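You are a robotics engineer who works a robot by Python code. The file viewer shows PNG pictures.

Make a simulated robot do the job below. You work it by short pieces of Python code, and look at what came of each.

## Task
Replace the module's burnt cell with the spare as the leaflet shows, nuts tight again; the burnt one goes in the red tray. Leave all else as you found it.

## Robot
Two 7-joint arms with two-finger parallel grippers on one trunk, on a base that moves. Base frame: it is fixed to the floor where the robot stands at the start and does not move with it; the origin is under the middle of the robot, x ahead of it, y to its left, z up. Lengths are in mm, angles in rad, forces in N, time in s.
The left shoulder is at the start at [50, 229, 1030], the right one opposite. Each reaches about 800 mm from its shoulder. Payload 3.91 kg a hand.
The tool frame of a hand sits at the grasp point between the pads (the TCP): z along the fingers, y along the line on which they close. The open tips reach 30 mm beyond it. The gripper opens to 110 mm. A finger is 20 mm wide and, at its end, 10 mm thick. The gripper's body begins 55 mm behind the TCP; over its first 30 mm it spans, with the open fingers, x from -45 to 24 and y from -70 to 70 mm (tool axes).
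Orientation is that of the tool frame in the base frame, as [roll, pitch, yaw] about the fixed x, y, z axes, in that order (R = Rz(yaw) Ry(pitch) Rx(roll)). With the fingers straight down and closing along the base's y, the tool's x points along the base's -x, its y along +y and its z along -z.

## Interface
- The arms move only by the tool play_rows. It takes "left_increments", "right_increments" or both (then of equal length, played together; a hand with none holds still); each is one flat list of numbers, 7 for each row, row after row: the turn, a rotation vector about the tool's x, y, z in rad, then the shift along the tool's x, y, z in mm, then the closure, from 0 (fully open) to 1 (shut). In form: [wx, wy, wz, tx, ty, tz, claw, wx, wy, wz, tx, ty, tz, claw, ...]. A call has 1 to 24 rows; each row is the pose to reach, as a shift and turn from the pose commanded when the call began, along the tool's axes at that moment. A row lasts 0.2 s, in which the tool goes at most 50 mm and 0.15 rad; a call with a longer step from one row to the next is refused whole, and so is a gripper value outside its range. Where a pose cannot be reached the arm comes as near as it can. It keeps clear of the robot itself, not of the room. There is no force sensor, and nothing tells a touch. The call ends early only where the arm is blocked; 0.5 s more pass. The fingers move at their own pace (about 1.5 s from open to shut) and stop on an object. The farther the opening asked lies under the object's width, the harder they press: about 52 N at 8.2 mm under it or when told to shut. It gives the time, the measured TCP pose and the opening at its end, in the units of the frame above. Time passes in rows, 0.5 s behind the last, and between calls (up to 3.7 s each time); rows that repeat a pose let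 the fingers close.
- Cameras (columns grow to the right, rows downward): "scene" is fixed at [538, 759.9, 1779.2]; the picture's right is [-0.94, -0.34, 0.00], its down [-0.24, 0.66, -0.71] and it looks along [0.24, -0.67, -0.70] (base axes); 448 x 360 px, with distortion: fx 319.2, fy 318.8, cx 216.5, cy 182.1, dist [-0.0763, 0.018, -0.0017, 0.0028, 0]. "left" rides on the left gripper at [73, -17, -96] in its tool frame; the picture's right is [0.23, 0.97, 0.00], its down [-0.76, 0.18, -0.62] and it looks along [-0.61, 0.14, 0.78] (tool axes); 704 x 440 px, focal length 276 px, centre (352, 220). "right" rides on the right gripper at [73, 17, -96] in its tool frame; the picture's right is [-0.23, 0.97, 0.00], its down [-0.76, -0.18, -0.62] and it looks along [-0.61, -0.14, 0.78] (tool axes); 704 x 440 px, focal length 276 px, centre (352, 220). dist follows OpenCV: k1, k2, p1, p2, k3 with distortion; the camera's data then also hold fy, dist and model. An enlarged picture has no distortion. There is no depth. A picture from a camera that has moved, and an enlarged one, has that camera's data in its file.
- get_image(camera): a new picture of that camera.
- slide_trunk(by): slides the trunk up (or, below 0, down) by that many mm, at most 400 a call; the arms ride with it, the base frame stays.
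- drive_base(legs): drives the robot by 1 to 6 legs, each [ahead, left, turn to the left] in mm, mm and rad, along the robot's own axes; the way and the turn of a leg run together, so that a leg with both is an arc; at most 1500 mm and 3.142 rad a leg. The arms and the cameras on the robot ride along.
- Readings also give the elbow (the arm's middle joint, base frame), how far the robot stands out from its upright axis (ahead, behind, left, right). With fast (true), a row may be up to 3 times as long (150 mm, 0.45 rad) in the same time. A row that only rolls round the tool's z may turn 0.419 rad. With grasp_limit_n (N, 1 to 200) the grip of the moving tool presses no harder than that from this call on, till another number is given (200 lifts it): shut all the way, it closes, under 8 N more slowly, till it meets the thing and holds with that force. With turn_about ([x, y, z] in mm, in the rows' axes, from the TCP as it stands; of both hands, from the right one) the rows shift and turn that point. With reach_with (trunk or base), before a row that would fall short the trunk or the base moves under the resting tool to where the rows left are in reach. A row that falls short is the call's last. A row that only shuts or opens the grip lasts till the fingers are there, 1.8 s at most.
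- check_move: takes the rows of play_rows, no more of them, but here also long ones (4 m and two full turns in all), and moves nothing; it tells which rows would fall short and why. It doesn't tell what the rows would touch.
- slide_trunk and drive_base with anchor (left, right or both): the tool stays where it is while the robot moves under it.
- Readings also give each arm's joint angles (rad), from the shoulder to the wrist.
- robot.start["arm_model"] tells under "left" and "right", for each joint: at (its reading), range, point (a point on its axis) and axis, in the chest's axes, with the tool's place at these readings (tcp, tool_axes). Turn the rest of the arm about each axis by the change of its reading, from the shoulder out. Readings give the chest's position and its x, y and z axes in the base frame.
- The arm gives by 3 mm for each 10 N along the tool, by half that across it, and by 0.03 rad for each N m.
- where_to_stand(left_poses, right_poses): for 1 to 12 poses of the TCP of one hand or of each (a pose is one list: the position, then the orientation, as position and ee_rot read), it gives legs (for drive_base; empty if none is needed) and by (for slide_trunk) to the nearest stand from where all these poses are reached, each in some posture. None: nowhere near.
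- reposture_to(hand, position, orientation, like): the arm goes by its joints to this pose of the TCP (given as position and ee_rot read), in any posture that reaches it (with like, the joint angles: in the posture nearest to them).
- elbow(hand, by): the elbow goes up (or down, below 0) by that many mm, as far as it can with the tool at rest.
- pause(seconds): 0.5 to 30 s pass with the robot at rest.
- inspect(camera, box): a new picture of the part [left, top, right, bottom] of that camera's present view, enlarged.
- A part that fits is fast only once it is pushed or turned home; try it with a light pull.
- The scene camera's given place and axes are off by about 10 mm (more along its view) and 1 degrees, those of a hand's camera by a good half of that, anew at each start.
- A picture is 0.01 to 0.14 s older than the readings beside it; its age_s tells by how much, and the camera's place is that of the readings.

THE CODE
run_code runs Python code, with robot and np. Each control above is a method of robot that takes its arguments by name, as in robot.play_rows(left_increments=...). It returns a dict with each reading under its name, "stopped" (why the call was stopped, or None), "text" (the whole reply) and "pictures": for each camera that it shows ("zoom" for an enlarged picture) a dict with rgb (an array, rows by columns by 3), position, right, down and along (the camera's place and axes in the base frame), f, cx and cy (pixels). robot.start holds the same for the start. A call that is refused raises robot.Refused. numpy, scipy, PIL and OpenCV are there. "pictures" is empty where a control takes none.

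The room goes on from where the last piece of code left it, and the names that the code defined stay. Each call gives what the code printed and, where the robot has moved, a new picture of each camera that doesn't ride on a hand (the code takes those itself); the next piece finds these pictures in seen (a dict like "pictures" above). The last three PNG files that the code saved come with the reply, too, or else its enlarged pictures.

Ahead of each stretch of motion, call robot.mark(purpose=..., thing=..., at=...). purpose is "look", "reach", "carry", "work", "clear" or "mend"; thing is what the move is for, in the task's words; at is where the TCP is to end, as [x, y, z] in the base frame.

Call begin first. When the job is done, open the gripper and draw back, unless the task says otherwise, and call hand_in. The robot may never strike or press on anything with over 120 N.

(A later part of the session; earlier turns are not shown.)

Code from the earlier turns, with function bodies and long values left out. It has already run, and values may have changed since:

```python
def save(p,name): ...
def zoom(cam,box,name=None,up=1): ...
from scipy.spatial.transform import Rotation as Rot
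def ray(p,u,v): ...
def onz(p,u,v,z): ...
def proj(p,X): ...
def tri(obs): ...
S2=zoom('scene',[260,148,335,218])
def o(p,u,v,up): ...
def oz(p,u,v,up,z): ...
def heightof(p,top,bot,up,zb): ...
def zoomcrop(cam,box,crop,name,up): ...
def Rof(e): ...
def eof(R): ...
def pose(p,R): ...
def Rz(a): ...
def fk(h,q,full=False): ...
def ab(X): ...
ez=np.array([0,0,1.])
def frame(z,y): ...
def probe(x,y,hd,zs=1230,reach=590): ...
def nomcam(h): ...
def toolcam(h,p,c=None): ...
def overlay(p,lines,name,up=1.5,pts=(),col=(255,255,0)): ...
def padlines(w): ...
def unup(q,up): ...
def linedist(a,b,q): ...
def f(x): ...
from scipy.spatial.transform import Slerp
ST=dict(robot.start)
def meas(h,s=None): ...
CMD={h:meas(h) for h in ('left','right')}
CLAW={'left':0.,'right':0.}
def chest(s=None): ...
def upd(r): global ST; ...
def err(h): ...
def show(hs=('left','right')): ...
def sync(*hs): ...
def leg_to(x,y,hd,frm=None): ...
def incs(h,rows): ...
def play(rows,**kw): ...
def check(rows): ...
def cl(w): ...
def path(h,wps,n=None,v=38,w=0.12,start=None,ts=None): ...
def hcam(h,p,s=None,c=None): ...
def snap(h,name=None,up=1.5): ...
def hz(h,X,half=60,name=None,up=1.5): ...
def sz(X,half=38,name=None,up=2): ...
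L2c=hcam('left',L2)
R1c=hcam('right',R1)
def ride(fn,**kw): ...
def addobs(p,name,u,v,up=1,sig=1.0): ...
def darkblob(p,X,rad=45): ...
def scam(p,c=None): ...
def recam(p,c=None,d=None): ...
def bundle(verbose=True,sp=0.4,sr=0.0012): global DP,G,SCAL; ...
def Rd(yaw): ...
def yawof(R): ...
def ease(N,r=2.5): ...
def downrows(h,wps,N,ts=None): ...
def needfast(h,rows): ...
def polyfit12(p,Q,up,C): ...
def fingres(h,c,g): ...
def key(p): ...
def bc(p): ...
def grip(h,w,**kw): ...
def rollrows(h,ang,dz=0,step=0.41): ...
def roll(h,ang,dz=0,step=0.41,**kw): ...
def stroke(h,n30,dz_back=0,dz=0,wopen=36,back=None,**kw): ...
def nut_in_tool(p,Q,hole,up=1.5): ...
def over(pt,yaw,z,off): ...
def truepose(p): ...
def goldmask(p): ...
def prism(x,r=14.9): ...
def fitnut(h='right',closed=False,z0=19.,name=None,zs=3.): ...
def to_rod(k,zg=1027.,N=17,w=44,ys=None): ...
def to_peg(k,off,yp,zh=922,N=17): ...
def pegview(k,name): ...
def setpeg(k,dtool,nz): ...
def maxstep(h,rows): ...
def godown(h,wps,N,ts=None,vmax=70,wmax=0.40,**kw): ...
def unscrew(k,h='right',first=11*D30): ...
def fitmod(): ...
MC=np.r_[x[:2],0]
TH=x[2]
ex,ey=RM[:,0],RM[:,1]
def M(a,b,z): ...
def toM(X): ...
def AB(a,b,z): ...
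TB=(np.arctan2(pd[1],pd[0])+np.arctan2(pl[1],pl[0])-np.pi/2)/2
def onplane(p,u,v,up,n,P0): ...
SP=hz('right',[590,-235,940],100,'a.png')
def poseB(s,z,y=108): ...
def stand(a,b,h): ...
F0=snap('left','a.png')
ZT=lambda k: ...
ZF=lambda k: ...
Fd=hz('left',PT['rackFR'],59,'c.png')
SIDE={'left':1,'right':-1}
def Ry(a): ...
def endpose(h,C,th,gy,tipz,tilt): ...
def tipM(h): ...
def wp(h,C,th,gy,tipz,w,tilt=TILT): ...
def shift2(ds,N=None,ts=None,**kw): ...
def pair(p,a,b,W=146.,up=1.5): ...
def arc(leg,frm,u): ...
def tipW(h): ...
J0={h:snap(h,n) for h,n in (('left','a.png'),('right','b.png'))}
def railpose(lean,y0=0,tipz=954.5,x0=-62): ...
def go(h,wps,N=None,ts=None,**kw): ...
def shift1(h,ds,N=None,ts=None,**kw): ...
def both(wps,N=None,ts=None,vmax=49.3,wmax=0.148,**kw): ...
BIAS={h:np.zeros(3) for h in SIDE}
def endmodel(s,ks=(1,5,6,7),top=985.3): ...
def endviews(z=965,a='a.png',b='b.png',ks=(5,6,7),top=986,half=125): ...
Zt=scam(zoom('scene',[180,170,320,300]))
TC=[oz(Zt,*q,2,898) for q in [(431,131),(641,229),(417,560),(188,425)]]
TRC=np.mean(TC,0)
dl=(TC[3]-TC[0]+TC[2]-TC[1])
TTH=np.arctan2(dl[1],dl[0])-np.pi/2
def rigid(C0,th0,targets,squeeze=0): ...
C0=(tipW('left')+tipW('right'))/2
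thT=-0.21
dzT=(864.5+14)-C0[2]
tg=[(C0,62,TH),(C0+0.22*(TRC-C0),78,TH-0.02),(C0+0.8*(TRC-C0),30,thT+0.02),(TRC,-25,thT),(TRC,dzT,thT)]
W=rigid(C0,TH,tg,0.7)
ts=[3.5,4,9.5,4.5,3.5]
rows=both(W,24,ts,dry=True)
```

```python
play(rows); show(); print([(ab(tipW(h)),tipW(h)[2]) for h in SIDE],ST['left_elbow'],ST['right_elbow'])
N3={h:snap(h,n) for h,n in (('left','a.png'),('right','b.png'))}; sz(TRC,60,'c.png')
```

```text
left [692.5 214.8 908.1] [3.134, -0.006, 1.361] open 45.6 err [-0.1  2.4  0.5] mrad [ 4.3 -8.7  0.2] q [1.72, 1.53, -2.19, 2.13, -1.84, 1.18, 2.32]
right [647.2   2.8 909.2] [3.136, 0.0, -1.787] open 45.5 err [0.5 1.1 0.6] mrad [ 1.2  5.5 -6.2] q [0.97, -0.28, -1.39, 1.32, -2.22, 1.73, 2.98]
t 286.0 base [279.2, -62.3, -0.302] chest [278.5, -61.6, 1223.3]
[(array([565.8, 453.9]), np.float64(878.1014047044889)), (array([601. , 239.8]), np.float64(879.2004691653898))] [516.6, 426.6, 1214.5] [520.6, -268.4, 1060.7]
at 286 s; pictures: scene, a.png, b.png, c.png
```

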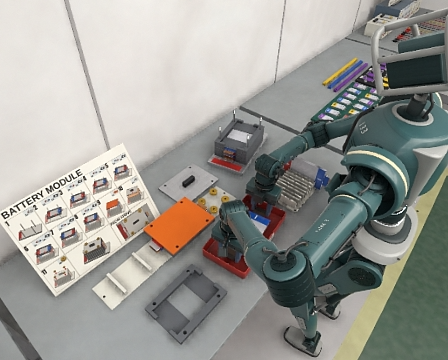

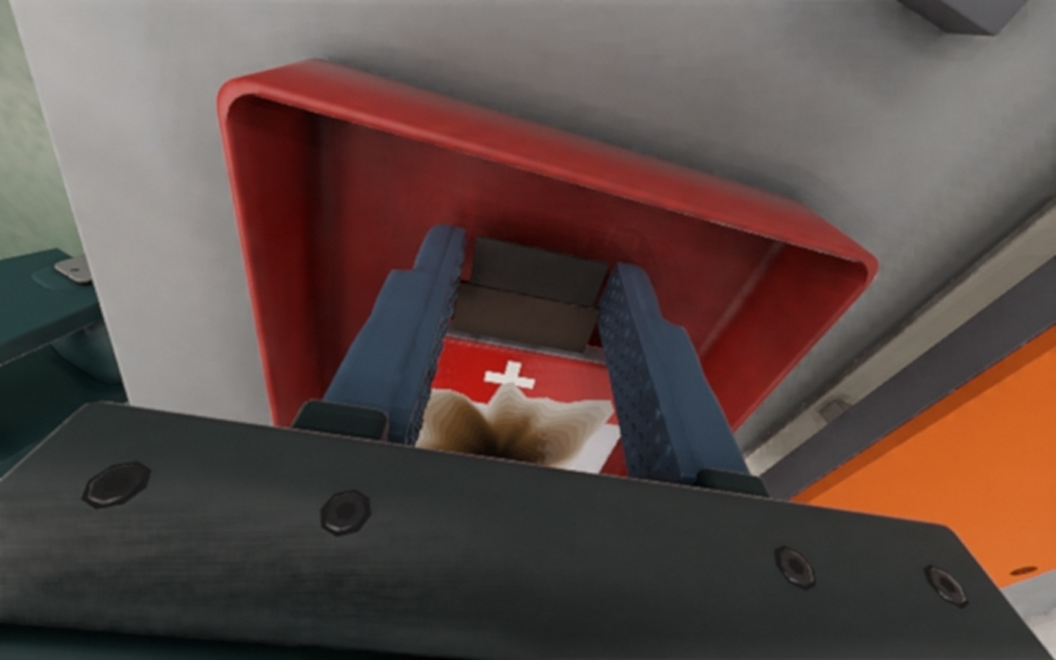

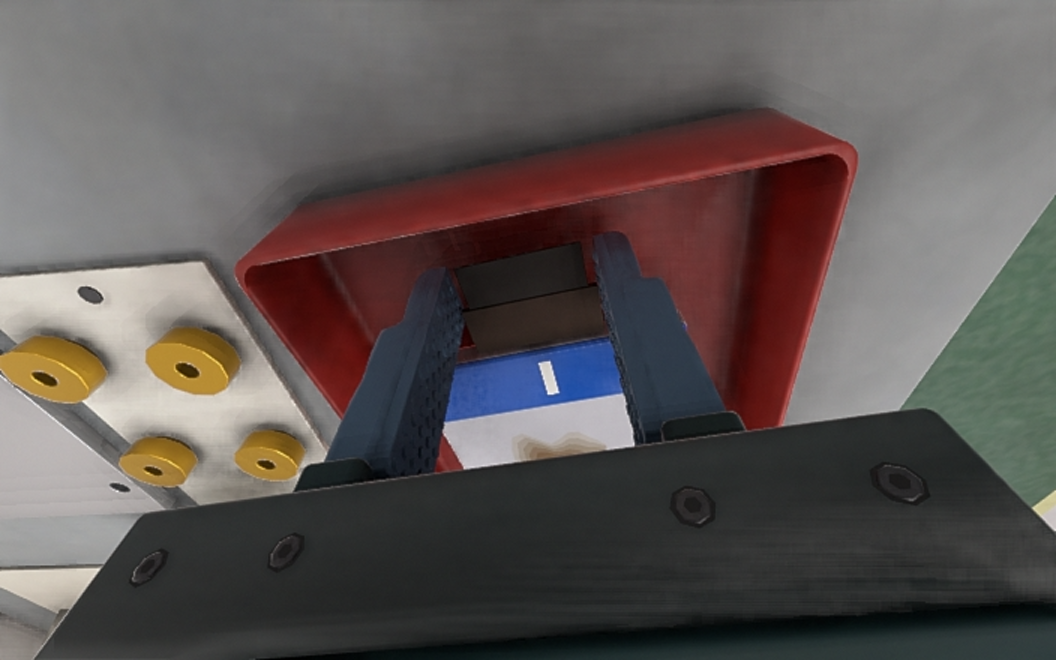

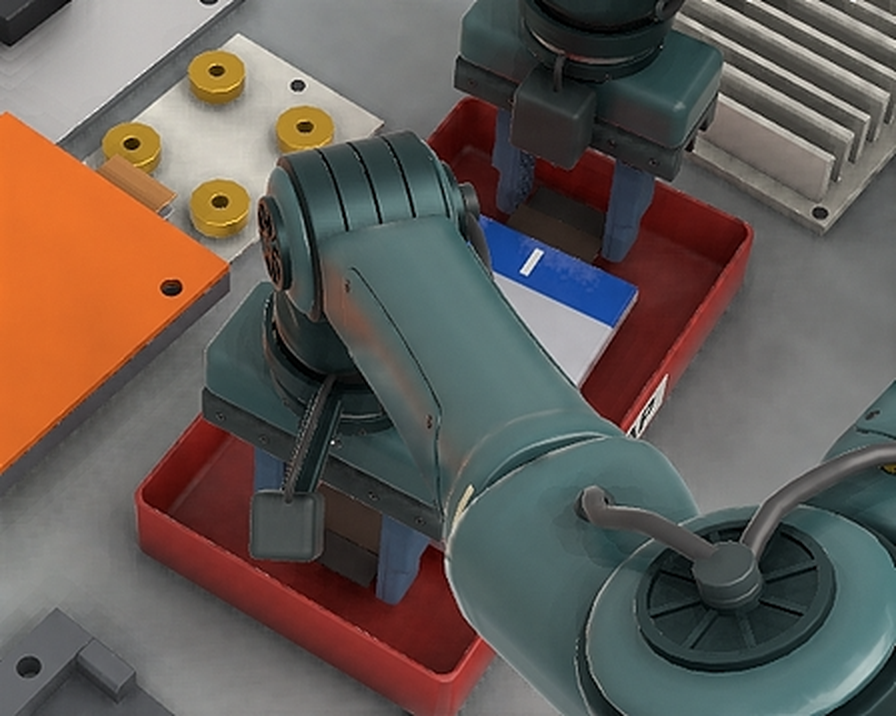

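```python
shift2([[0,0,-14.3]],4); show(); print([(ab(tipW(h)),tipW(h)[2]) for h in SIDE],ST['right_elbow'])
robot.mark(purpose='clear',thing='burnt cell',at=[692,215,960])
play({h:[CMD[h]+(cl(58),)] for h in SIDE},grasp_limit_n=200)
N4={h:snap(h,n) for h,n in (('left','a.png'),('right','b.png'))}
# spare: corners seen in earlier pictures
S2c=scam(S2)
cr={'red top -b':[o(bc(SP),634,368,1.5),o(S2c,345,35,2),o(bc(J0['right']),980,307,1.5)],
    'red top +b':[o(bc(SP),597,404,1.5),o(S2c,333,44,2),o(bc(L2c),230,468,1.5),o(bc(R1c),501,514,1.5),o(bc(F0),50,218,1.5)],
    'blue top +b':[o(S2c,735,237,2),o(bc(L2c),257,103,1.5),o(bc(R1c),620,228,1.5)],
    'blue top -b':[o(S2c,746,227,2),o(bc(L2c),228,88,1.5),o(bc(R1c),599,224,1.5)],
    'red bot +b':[o(S2c,297,237,2),o(bc(F0),188,159,1.5)],
    'blue bot +b':[o(S2c,677,426,2),o(bc(L2c),420,78,1.5)],
    'tab top':[o(bc(SP),313,280,1.5),o(bc(Fd),629,193,1.5),o(S2c,249,60,2)]}
for k,v in cr.items():
    v=v[:2] if k=='red top -b' else v
    X,e=tri(v); print(k,X,ab(X),np.round(e,1))
```

```text
left [693.6 213.6 895.2] [3.132, -0.003, 1.362] open 45.6 err [1.  1.2 1.9] mrad [  0.9 -10.    1.2] q [1.69, 1.5, -2.2, 2.11, -1.85, 1.13, 2.33]
right [647.4   1.3 894.8] [3.137, 0.0, -1.786] open 45.5 err [ 0.7 -0.4  0.5] mrad [ 1.   4.5 -5.2] q [0.96, -0.27, -1.41, 1.3, -2.23, 1.7, 2.96]
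t 287.2 base [279.2, -62.3, -0.302] chest [278.5, -61.6, 1223.3]
[(array([567.3, 453.1]), np.float64(865.2015152681466)), (array([601.7, 238.4]), np.float64(864.8003163864488))] [521.6, -268.9, 1059.3]
red top -b [ 612.6 -259.9  967.5] [665.2 -17.3] [0.1 0.1]
red top +b [ 615.9 -251.4  967. ] [665.2  -8.2] [0.2 1.3 0.4 0.2 0.9]
blue top +b [ 458.3 -192.4  968. ] [496.9 -11. ] [0.7 0.4 0.7]
blue top -b [ 455.4 -200.   967.6] [497.  -19.2] [0.4 0.9 1.1]
red bot +b [ 615.  -252.7  866.8] [664.9  -9.8] [0.1 0.1]
blue bot +b [ 457.7 -189.6  874.1] [495.3  -8.7] [0.4 0.4]
tab top [ 648.1 -268.   938.2] [701.3 -11.9] [0.1 0.3 0.3]
at 288 s; pictures: scene, a.png, b.png
```

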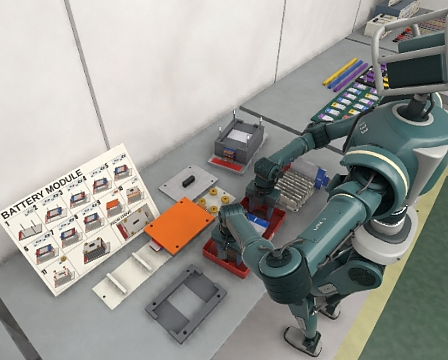

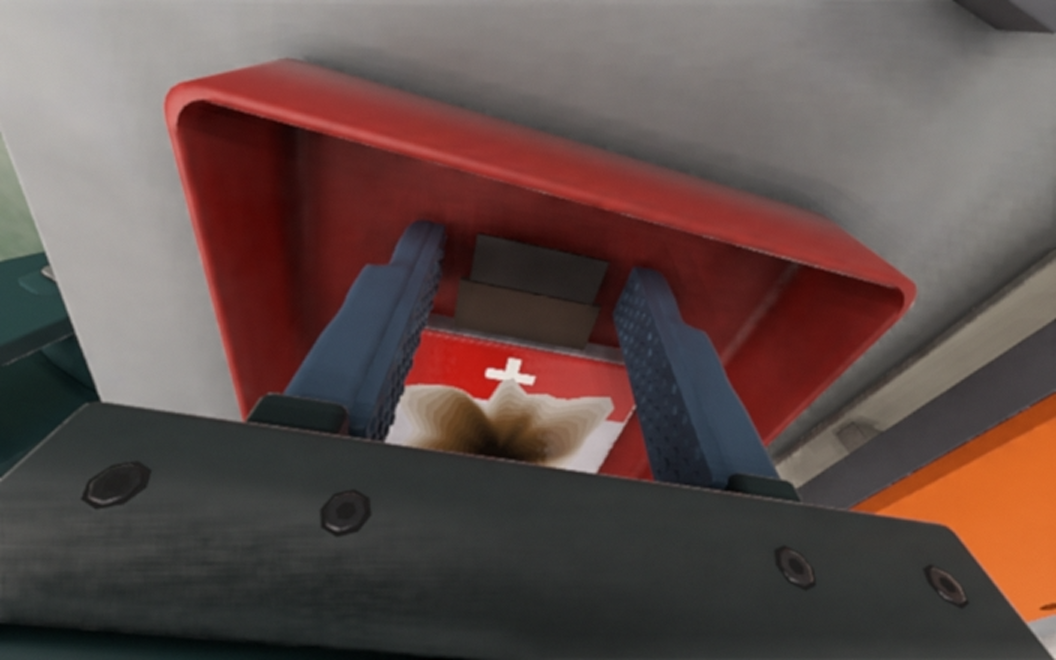

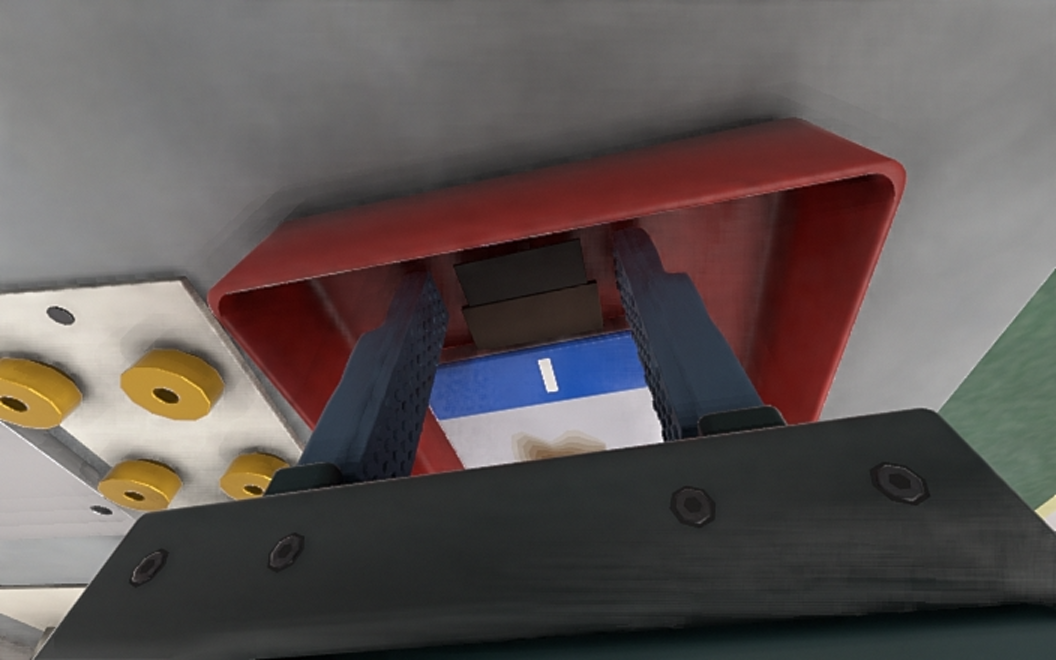

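```python
sync('left','right')
bn,bt=Rz(TB)[:,0],Rz(TB)[:,1]
SPC=np.mean([[612.6,-259.9],[615.9,-251.4],[458.3,-192.4],[455.4,-200.0]],0); SPC=np.r_[SPC,967.5]; print(SPC,ab(SPC))
RL0=Rd(TB+np.pi); RR0=Rd(TB-np.pi)
GL=SPC-bn*34+[0,0,2]          # left TCP at the top edge, tips 28 deep
pl0,Rl0=CMD['left']; pr0,Rr0=CMD['right']
WAIT=AB(705,-175,1105)
def mixR(Ra,Rb,u): return Slerp([0,1],Rot.from_matrix([Ra,Rb]))(u).as_matrix()
W={'left':[(pl0+[0,0,70],Rl0,cl(58)),(AB(565,230,1050),mixR(Rl0,RL0,0.55),cl(50)),(GL+[0,0,75]+bt*12,RL0,cl(44)),(GL+[0,0,45],RL0,cl(40))],
   'right':[(pr0+[0,0,70],Rr0,cl(58)),(AB(660,20,1085),mixR(Rr0,RR0,0.55),cl(80)),(WAIT+bt*10,RR0,cl(106)),(WAIT,RR0,0)]}
ts=[2.5,7,7,2]
rows=both(W,20,ts,dry=True,wmax=0.2); print(len(rows['left']),check(rows))
```

```text
[ 535.5 -225.9  967.5] [581.1 -13.9]
20 every row is in reach
at 288 s; pictures: scene
```

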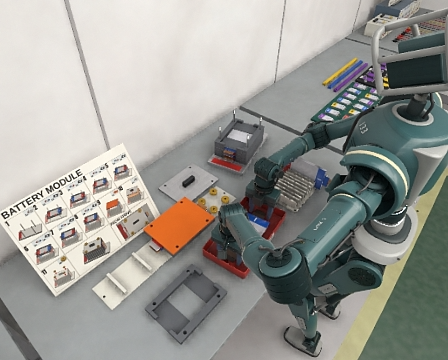

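```python
robot.mark(purpose='reach',thing='spare cell',at=[float(v) for v in GL])
both(W,20,ts,wmax=0.2); show(); print(ST['left_elbow'],ST['right_elbow'])
def cellbox(C,R,L=85,Wd=50,T=5.3):
    P=lambda a,b,c:C+R@np.array([a*L,b*Wd,c*T])
    return [[P(-1,-1,c),P(1,-1,c),P(1,1,c),P(-1,1,c),P(-1,-1,c)] for c in (-1,1)]
Rsp=np.stack([bn,ez,-bt],1)
Q0=snap('left'); overlay(Q0,cellbox(SPC-[0,0,50],Rsp),'a.png',col=(0,255,0))
Q1=snap('right'); overlay(Q1,cellbox(SPC-[0,0,50],Rsp),'b.png',col=(0,255,0))
sz(TRC,50,'c.png')
```

```text
left [ 501.  -214.9 1011.6] [-3.136, -0.004, -0.364] open 39.9 err [-2.7 -1.  -2.9] mrad [ 3.8 -5.7 -2.9] q [1.73, -0.05, -1.75, 1.96, -1.49, 1.35, 1.92]
right [ 593.  -421.5 1105.2] [-3.139, -0.004, -0.358] open 109.7 err [ 1.2 -0.3  0.2] mrad [ 1.  -4.7  3.1] q [1.53, 1.01, -1.28, 2.0, -1.48, 1.81, 1.05]
t 292.3 base [279.2, -62.3, -0.302] chest [278.3, -62.0, 1222.5]
[677.0, 20.0, 1267.5] [354.4, -591.6, 1221.0]
at 292 s; pictures: scene, a.png, b.png, c.png
```

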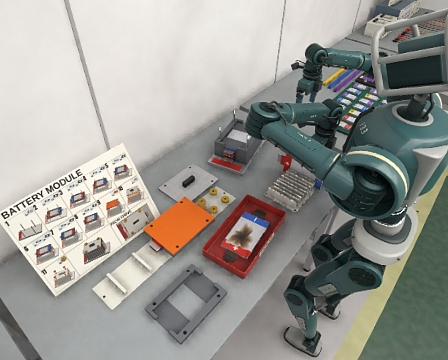

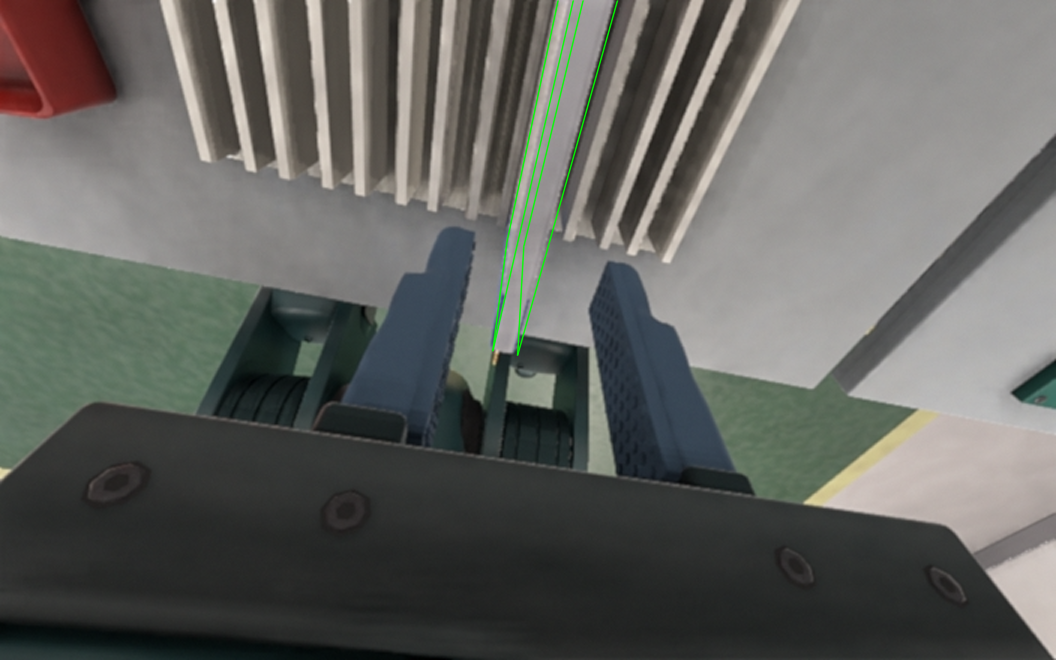

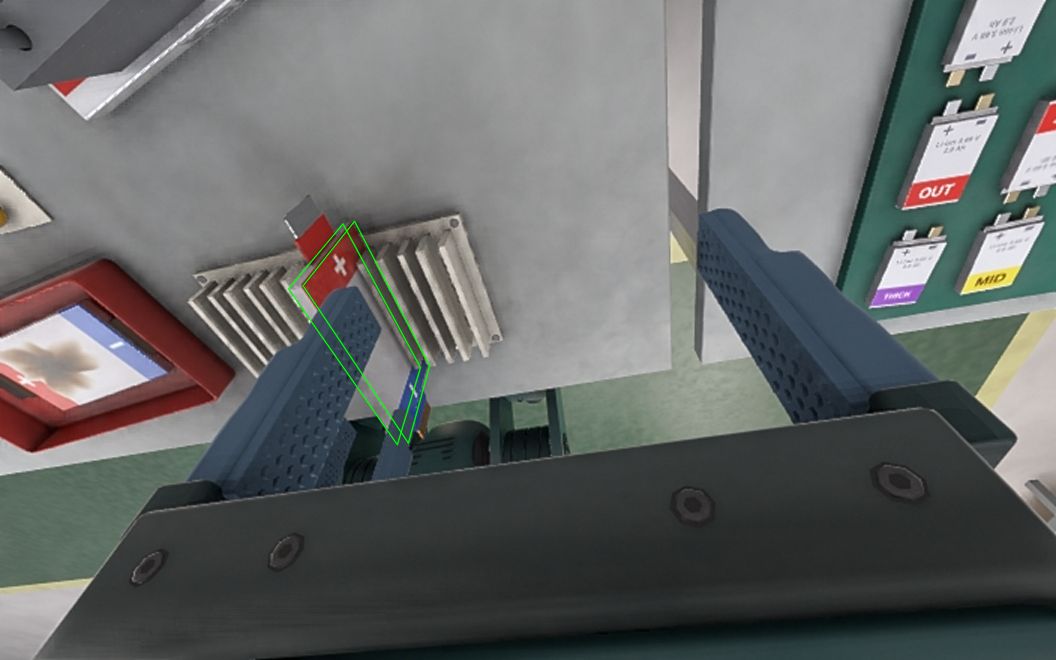

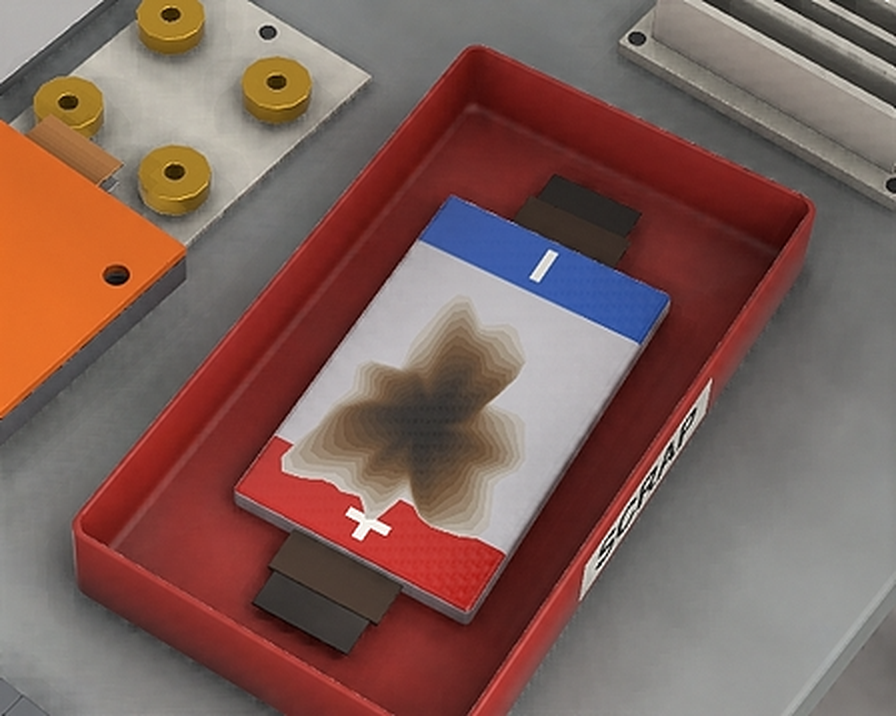

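```python
sync('left')
go('left',[(GL+[0,0,15],RL0,cl(32)),(GL,RL0,cl(26))],5,[3,2])
grip('left',0); show(['left'])
X,R=meas('left'); CIN=R.T@(SPC-[0,0,50]-X); print('cell centre in left tool',CIN)
robot.mark(purpose='carry',thing='spare cell',at=[float(v) for v in AB(616,38,1050)])
shift1('left',[[0,0,48]],6); show(['left'])
Rc_in=RL0.T@Rsp
def cellL():
    X,R=meas('left'); return X+R@CIN,R@Rc_in
Q2=snap('right'); overlay(Q2,cellbox(*cellL()),'a.png',col=(0,255,0))
Q3=hz('right',cellL()[0],110); overlay(Q3,cellbox(*cellL()),'b.png',col=(0,255,0))
RH=np.stack([bn,ez,-bt],1)   # left hand pointing to the right, camera on the far side
HC=AB(650,-14,1050); PH=HC-RH@CIN
p0=CMD['left'][0]
wps=[(p0+[0,0,22]+bt*12+bn*5,mixR(RL0,RH,0.35),1.),(PH,RH,1.)]
rows=go('left',wps,16,[4,8],dry=True); print(len(rows['left']),check(rows))
print(np.array([np.r_[ab(r[0]),r[0][2],min((r[0]+r[1]@(CIN+Rc_in@np.array([a*85,b*50,0])))[2] for a in(-1,1) for b in(-1,1))] for r in rows['left']]))
```

```text
left [ 504.4 -214.5  971.6] [3.142, -0.002, -0.364] open 10.8 err [ 0.7 -0.6  2.1] mrad [-0.3 -2.  -2.9] q [1.66, -0.05, -1.84, 1.94, -1.58, 1.28, 1.92]
t 294.8 base [279.2, -62.3, -0.302] chest [278.3, -62.0, 1222.5]
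cell centre in left tool [33.1 -0.4 54.2]
left [ 504.5 -214.3 1017.8] [3.141, 0.001, -0.363] open 10.8 err [ 0.8 -0.4  0.3] mrad [-0.2  1.1 -1.9] q [1.74, -0.03, -1.73, 1.96, -1.48, 1.35, 1.9]
t 296.3 base [279.2, -62.3, -0.302] chest [278.4, -62.1, 1222.5]
16 every row is in reach
[[ 547.   -14.  1018.7  914.6]
 [ 546.8  -12.6 1022.4  918.7]
 [ 547.3  -10.2 1028.   926.1]
 [ 548.6   -7.4 1033.3  934.8]
 [ 550.4   -4.5 1037.4  943.8]
 [ 552.5   -1.6 1040.   952.6]
 [ 555.6    1.6 1042.   961.5]
 [ 559.9    5.3 1043.8  971.4]
 [ 565.4    9.5 1045.5  982. ]
 [ 572.    14.  1047.   993.2]
 [ 579.6   18.9 1048.2 1004.8]
 [ 588.2   24.  1049.2 1016.8]
 [ 597.7   29.5 1049.9 1029. ]
 [ 607.4   35.  1050.3 1040.5]
 [ 613.9   38.5 1050.4 1047.6]
 [ 616.2   39.7 1050.4 1050. ]]
at 296 s; pictures: scene, a.png, b.png
```

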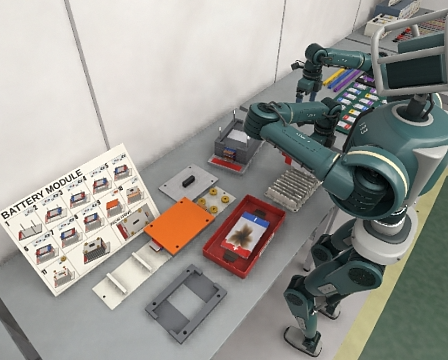

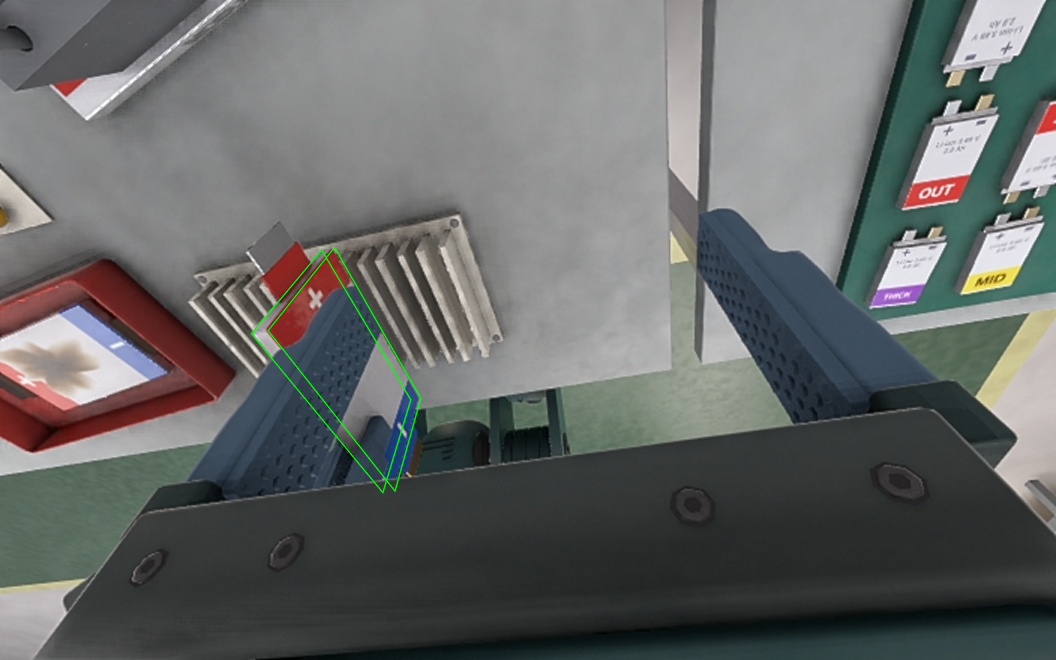

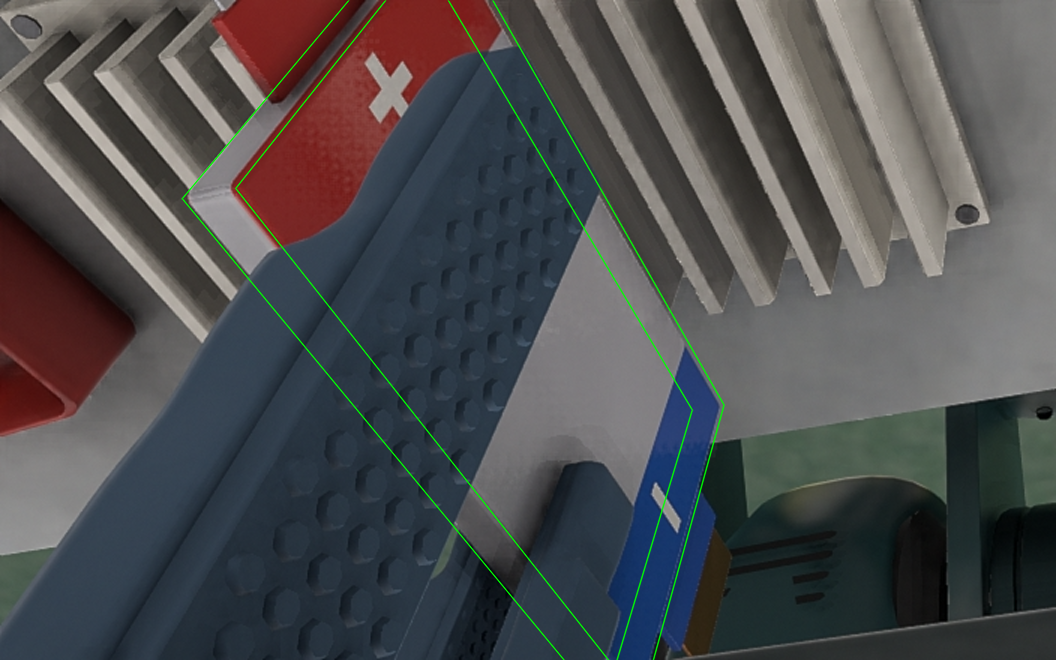

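```python
sync('right')
pr0=CMD['right'][0]; RT=HC+[0,0,58]
W={'left':[(p0+[0,0,22]+bt*12+bn*5,mixR(RL0,RH,0.35),1.),(PH-bn*10-bt*6,mixR(RL0,RH,0.9),1.),(PH,RH,1.)],
   'right':[(pr0,RR0,0),(pr0+0.45*(RT-pr0),RR0,0),(RT,RR0,0)]}
ts=[4,6.5,3]
rows=both(W,18,ts,dry=True); print(len(rows['left']),check(rows))
play(rows); show(); print(ST['left_elbow'],ST['right_elbow'])
Q4=snap('right'); overlay(Q4,cellbox(*cellL()),'a.png',col=(0,255,0))
Q5=snap('left'); overlay(Q5,cellbox(*cellL()),'b.png',col=(0,255,0))
sz(HC,70,'c.png')
```

```text
18 every row is in reach
left [ 588.  -188.5 1049.8] [1.566, -0.003, -0.355] open 10.8 err [ 0.2  0.4 -0.6] mrad [-5.5 -1.1  6.1] q [0.63, 0.74, -1.1, 2.06, -0.82, 0.51, 0.16]
right [ 600.4 -250.5 1110.9] [3.136, 0.002, -0.363] open 109.7 err [0.8 0.7 2.9] mrad [-4.5  3.9 -1.9] q [1.64, 0.56, -1.39, 2.04, -1.42, 1.74, 1.56]
t 300.4 base [279.2, -62.3, -0.302] chest [279.1, -61.6, 1224.7]
[597.8, 284.8, 1036.8] [475.0, -517.2, 1246.5]
at 300 s; pictures: scene, a.png, b.png, c.png
```

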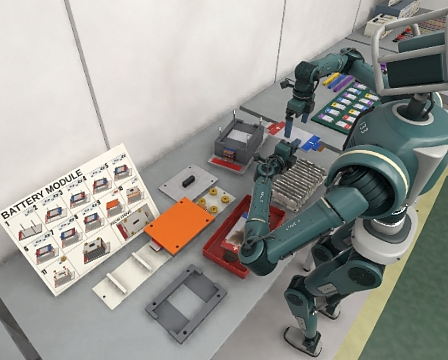

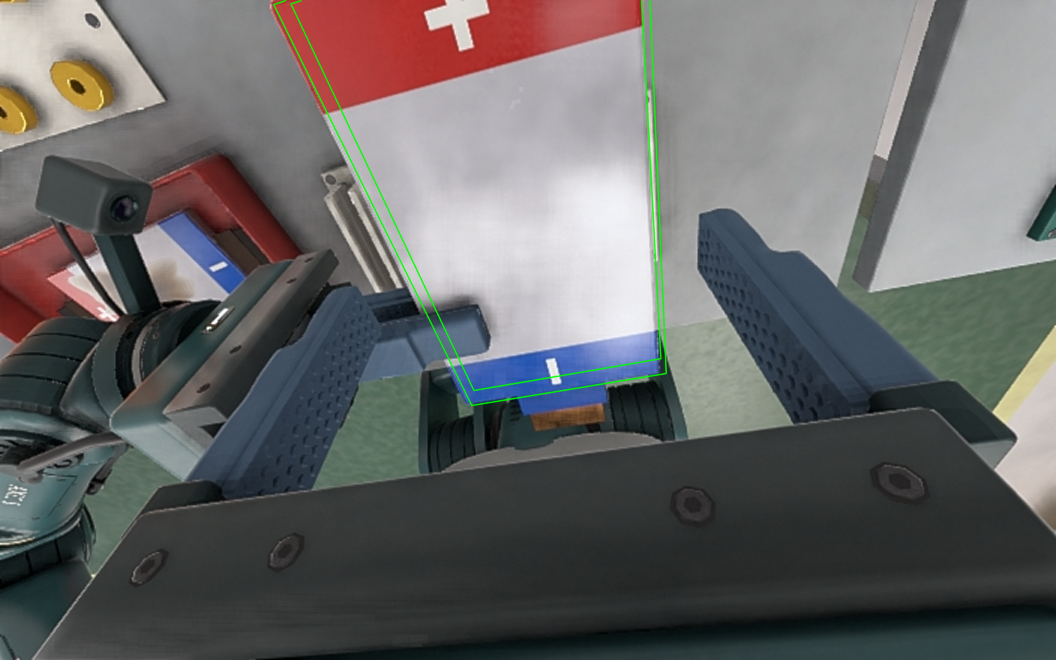

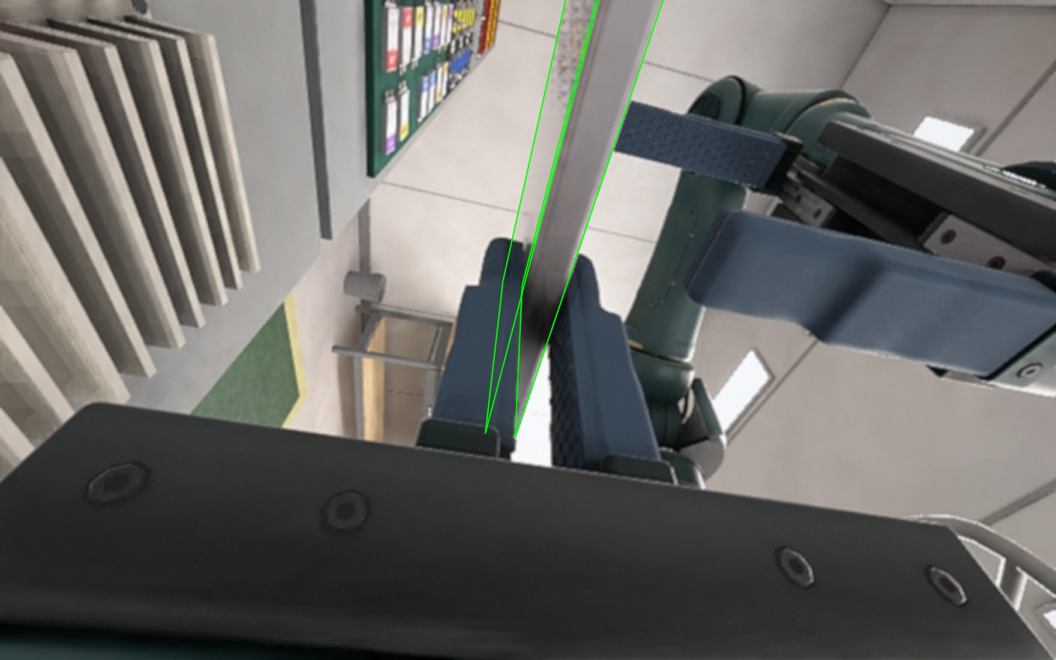

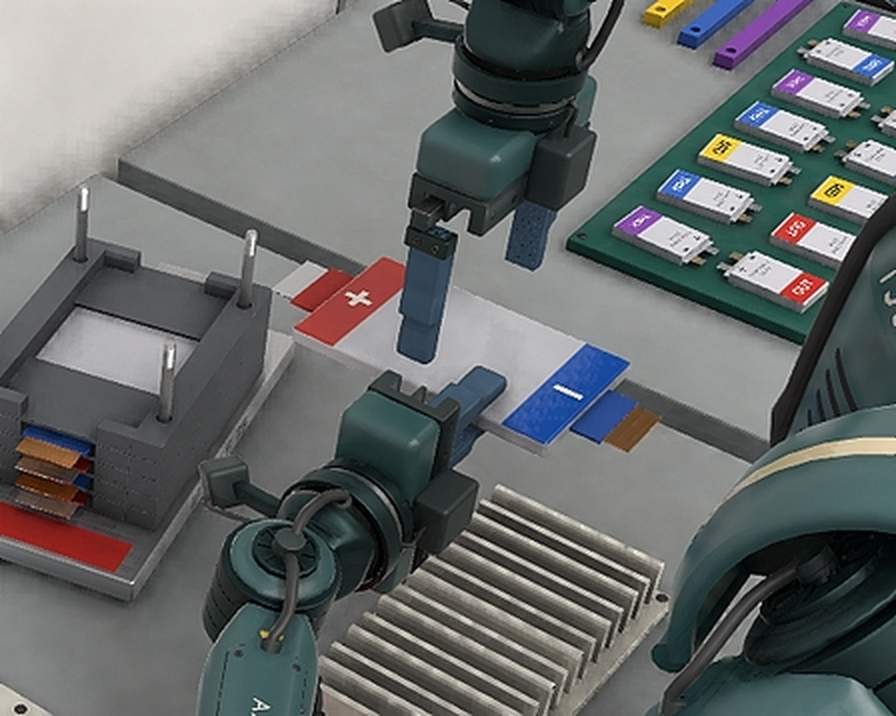

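```python
Cc,Rc=cellL(); X,R=meas('right'); print('cell in right tool',R.T@(Cc-X), Rot.from_matrix(Rc@RH.T@Rsp@np.eye(3)).as_rotvec()*0, Rc[:,2])
sync('right')
robot.mark(purpose='reach',thing='spare cell, hand-over',at=[float(v) for v in Cc+[0,0,28]])
tgt=Cc+[0,0,28.0]
W={'right':[(tgt+[0,0,12],RR0,0),(tgt,RR0,0)]}
rows=both(W,5,[2,2],dry=True); print(check(rows)); play(rows); show()
Cc,Rc=cellL(); X,R=meas('right'); print('cell in right tool',R.T@(Cc-X))
Q6=snap('right'); overlay(Q6,cellbox(*cellL()),'a.png',col=(0,255,0))
Q7=hz('left',Cc+bt*55,110); overlay(Q7,cellbox(*cellL()),'b.png',col=(0,255,0))
```

```text
cell in right tool [ 0.   0.  61.1] [-0. -0. -0.] [-0.  0.  1.]
every row is in reach
left [ 588.2 -188.2 1049.7] [1.567, -0.003, -0.355] open 10.8 err [ 0.4  0.7 -0.7] mrad [-4.6 -1.5  6.1] q [0.63, 0.74, -1.1, 2.06, -0.82, 0.51, 0.16]
right [ 597.8 -249.7 1075.7] [-3.14, -0.004, -0.36] open 109.7 err [-2.4  1.1 -2.1] mrad [ 0.1 -4.3  1.1] q [1.57, 0.57, -1.44, 2.07, -1.51, 1.69, 1.56]
t 302.3 base [279.2, -62.3, -0.302] chest [279.1, -61.5, 1224.8]
cell in right tool [ 2.6 -0.1 26.1]
at 302 s; pictures: scene, a.png, b.png
```

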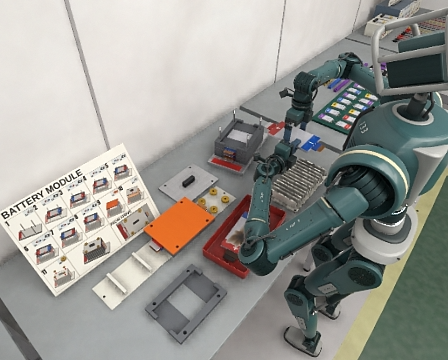

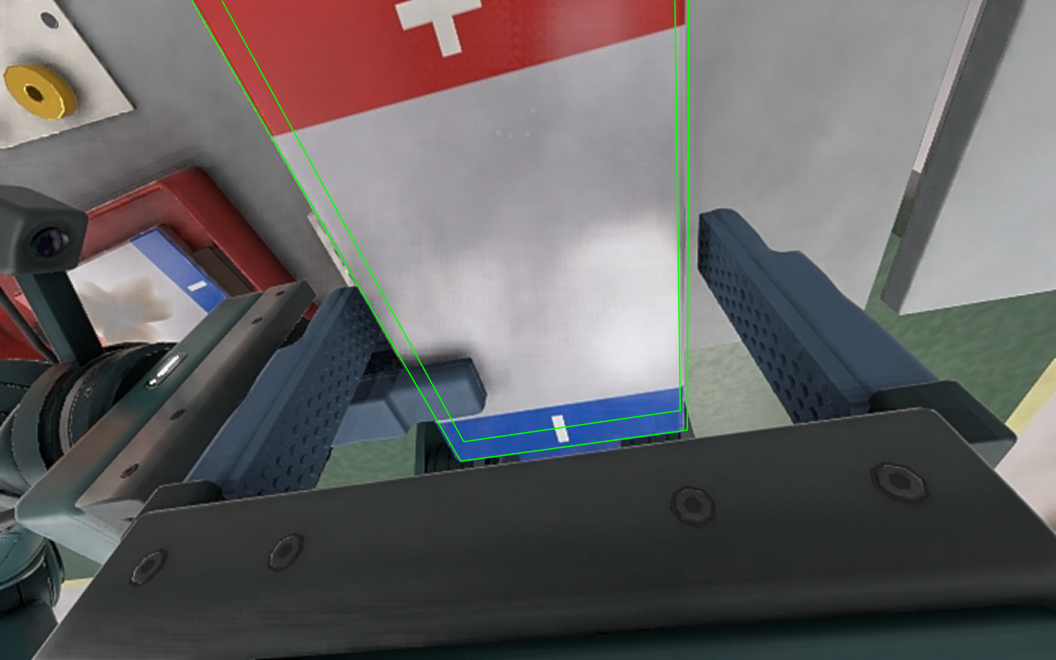

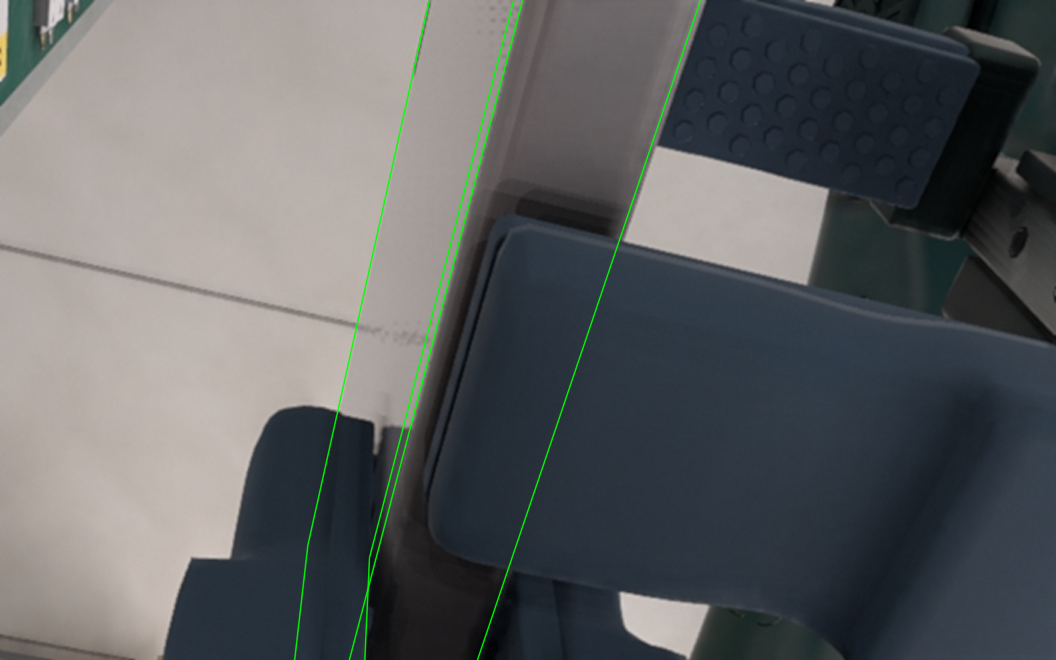

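```python
play({'right':[(CMD['right'][0]+bn*2.0+ez*2.2-bt*0.3,RR0,0),(CMD['right'][0]+bn*2.0+ez*2.2-bt*0.3,RR0,1.0)]},grasp_limit_n=200); show()
Cc,Rc=cellL(); X,R=meas('right'); print('cell in right tool',R.T@(Cc-X))
Q7=hz('left',Cc+bt*55,110); overlay(Q7,cellbox(*cellL()),'a.png',col=(0,255,0))
Q6=snap('right'); overlay(Q6,cellbox(*cellL()),'b.png',col=(0,255,0))
```

```text
left [ 588.4 -188.7 1049.7] [1.567, -0.003, -0.355] open 10.8 err [ 0.6  0.2 -0.7] mrad [-4.6 -1.5  6.1] q [0.64, 0.74, -1.1, 2.05, -0.82, 0.51, 0.16]
right [ 600.4 -249.1 1077.8] [-3.135, 0.001, -0.357] open 99.4 err [-1.5  2.7 -2.2] mrad [ 6.5 -1.4  4.1] q [1.57, 0.57, -1.43, 2.06, -1.5, 1.69, 1.55]
t 303.4 base [279.2, -62.3, -0.302] chest [279.1, -61.5, 1224.8]
cell in right tool [ 0.9  1.9 28.2]
at 303 s; pictures: scene, a.png, b.png
```

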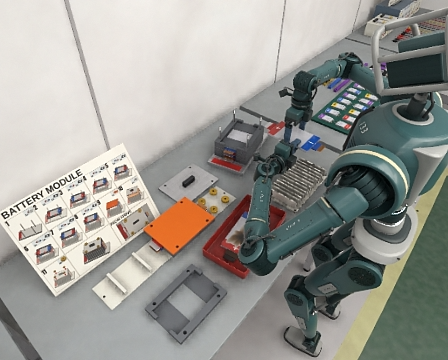

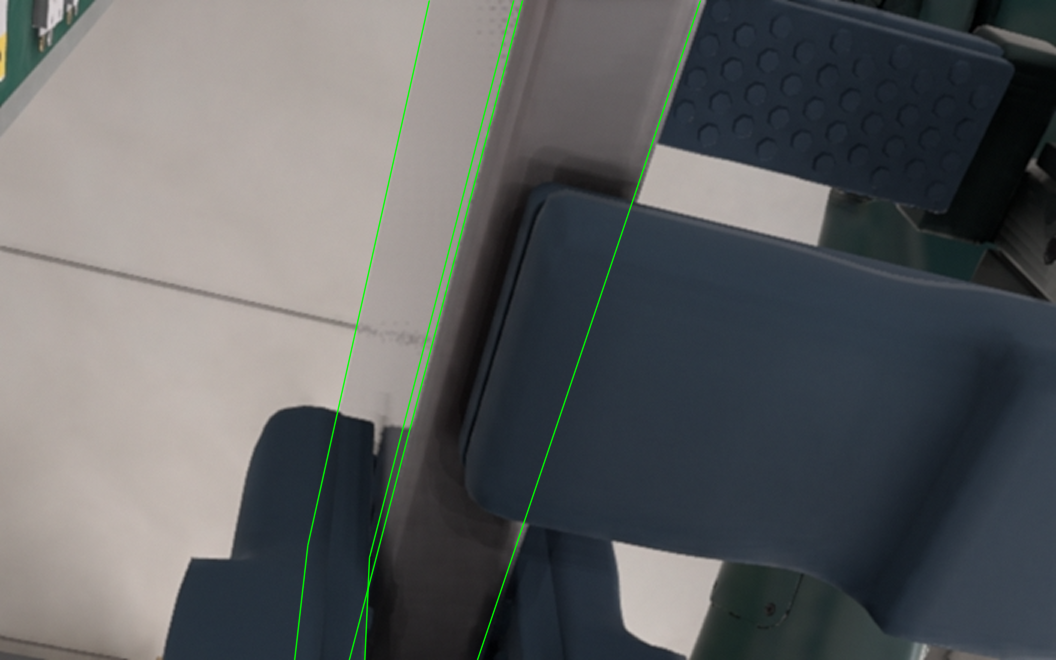

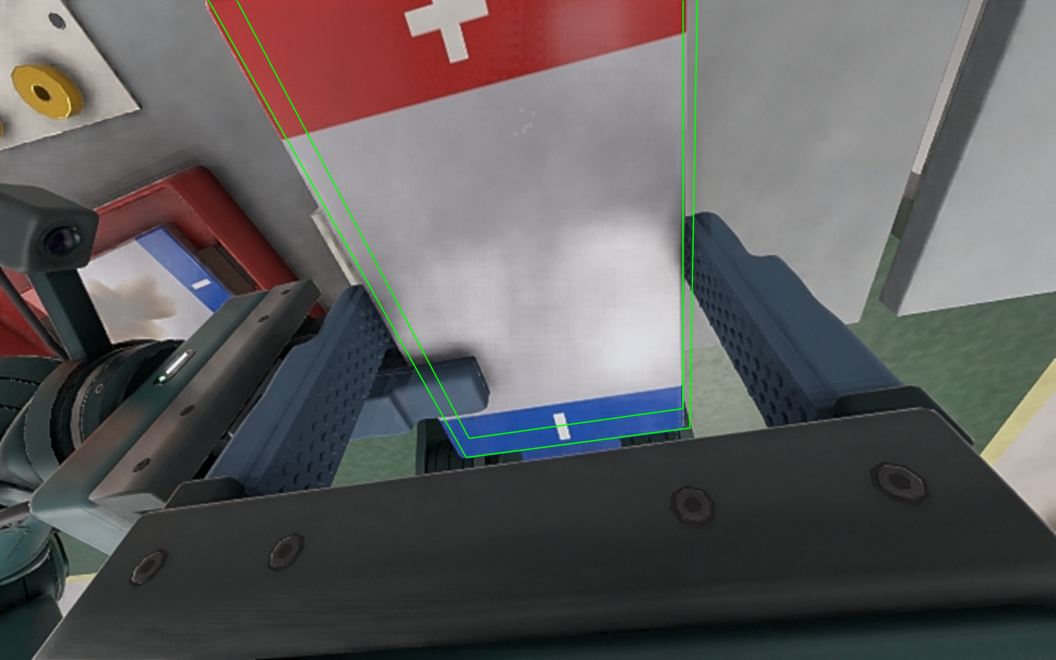

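```python
robot.mark(purpose='clear',thing='spare cell, hand-over',at=[float(v) for v in CMD['left'][0]+bt*60])
p0,R0=CMD['left']
play({'left':[(p0,R0,cl(30))]+[(p0+bt*d,R0,cl(30)) for d in (8,28,50,60)]}); show()
Q8=snap('right','a.png'); Q9=hz('right',meas('right')[0]+meas('right')[1]@[-70,0,23],110,'b.png')
Q10=hz('left',HC+bt*55,90,'c.png')
```

```text
left [ 610.5 -131.3 1049.9] [1.567, -0.001, -0.355] open 29.7 err [ 1.5  1.5 -0.5] mrad [-3.9  0.4  6.1] q [0.52, 0.89, -0.95, 2.07, -0.68, 0.66, 0.05]
right [ 601.  -250.7 1077.5] [-3.135, 0.001, -0.358] open 99.4 err [-0.9  1.1 -2.5] mrad [ 6.5 -1.4  3.1] q [1.57, 0.57, -1.43, 2.06, -1.5, 1.69, 1.55]
t 305.3 base [279.2, -62.3, -0.302] chest [279.2, -61.6, 1224.8]
at 305 s; pictures: scene, a.png, b.png, c.png
```

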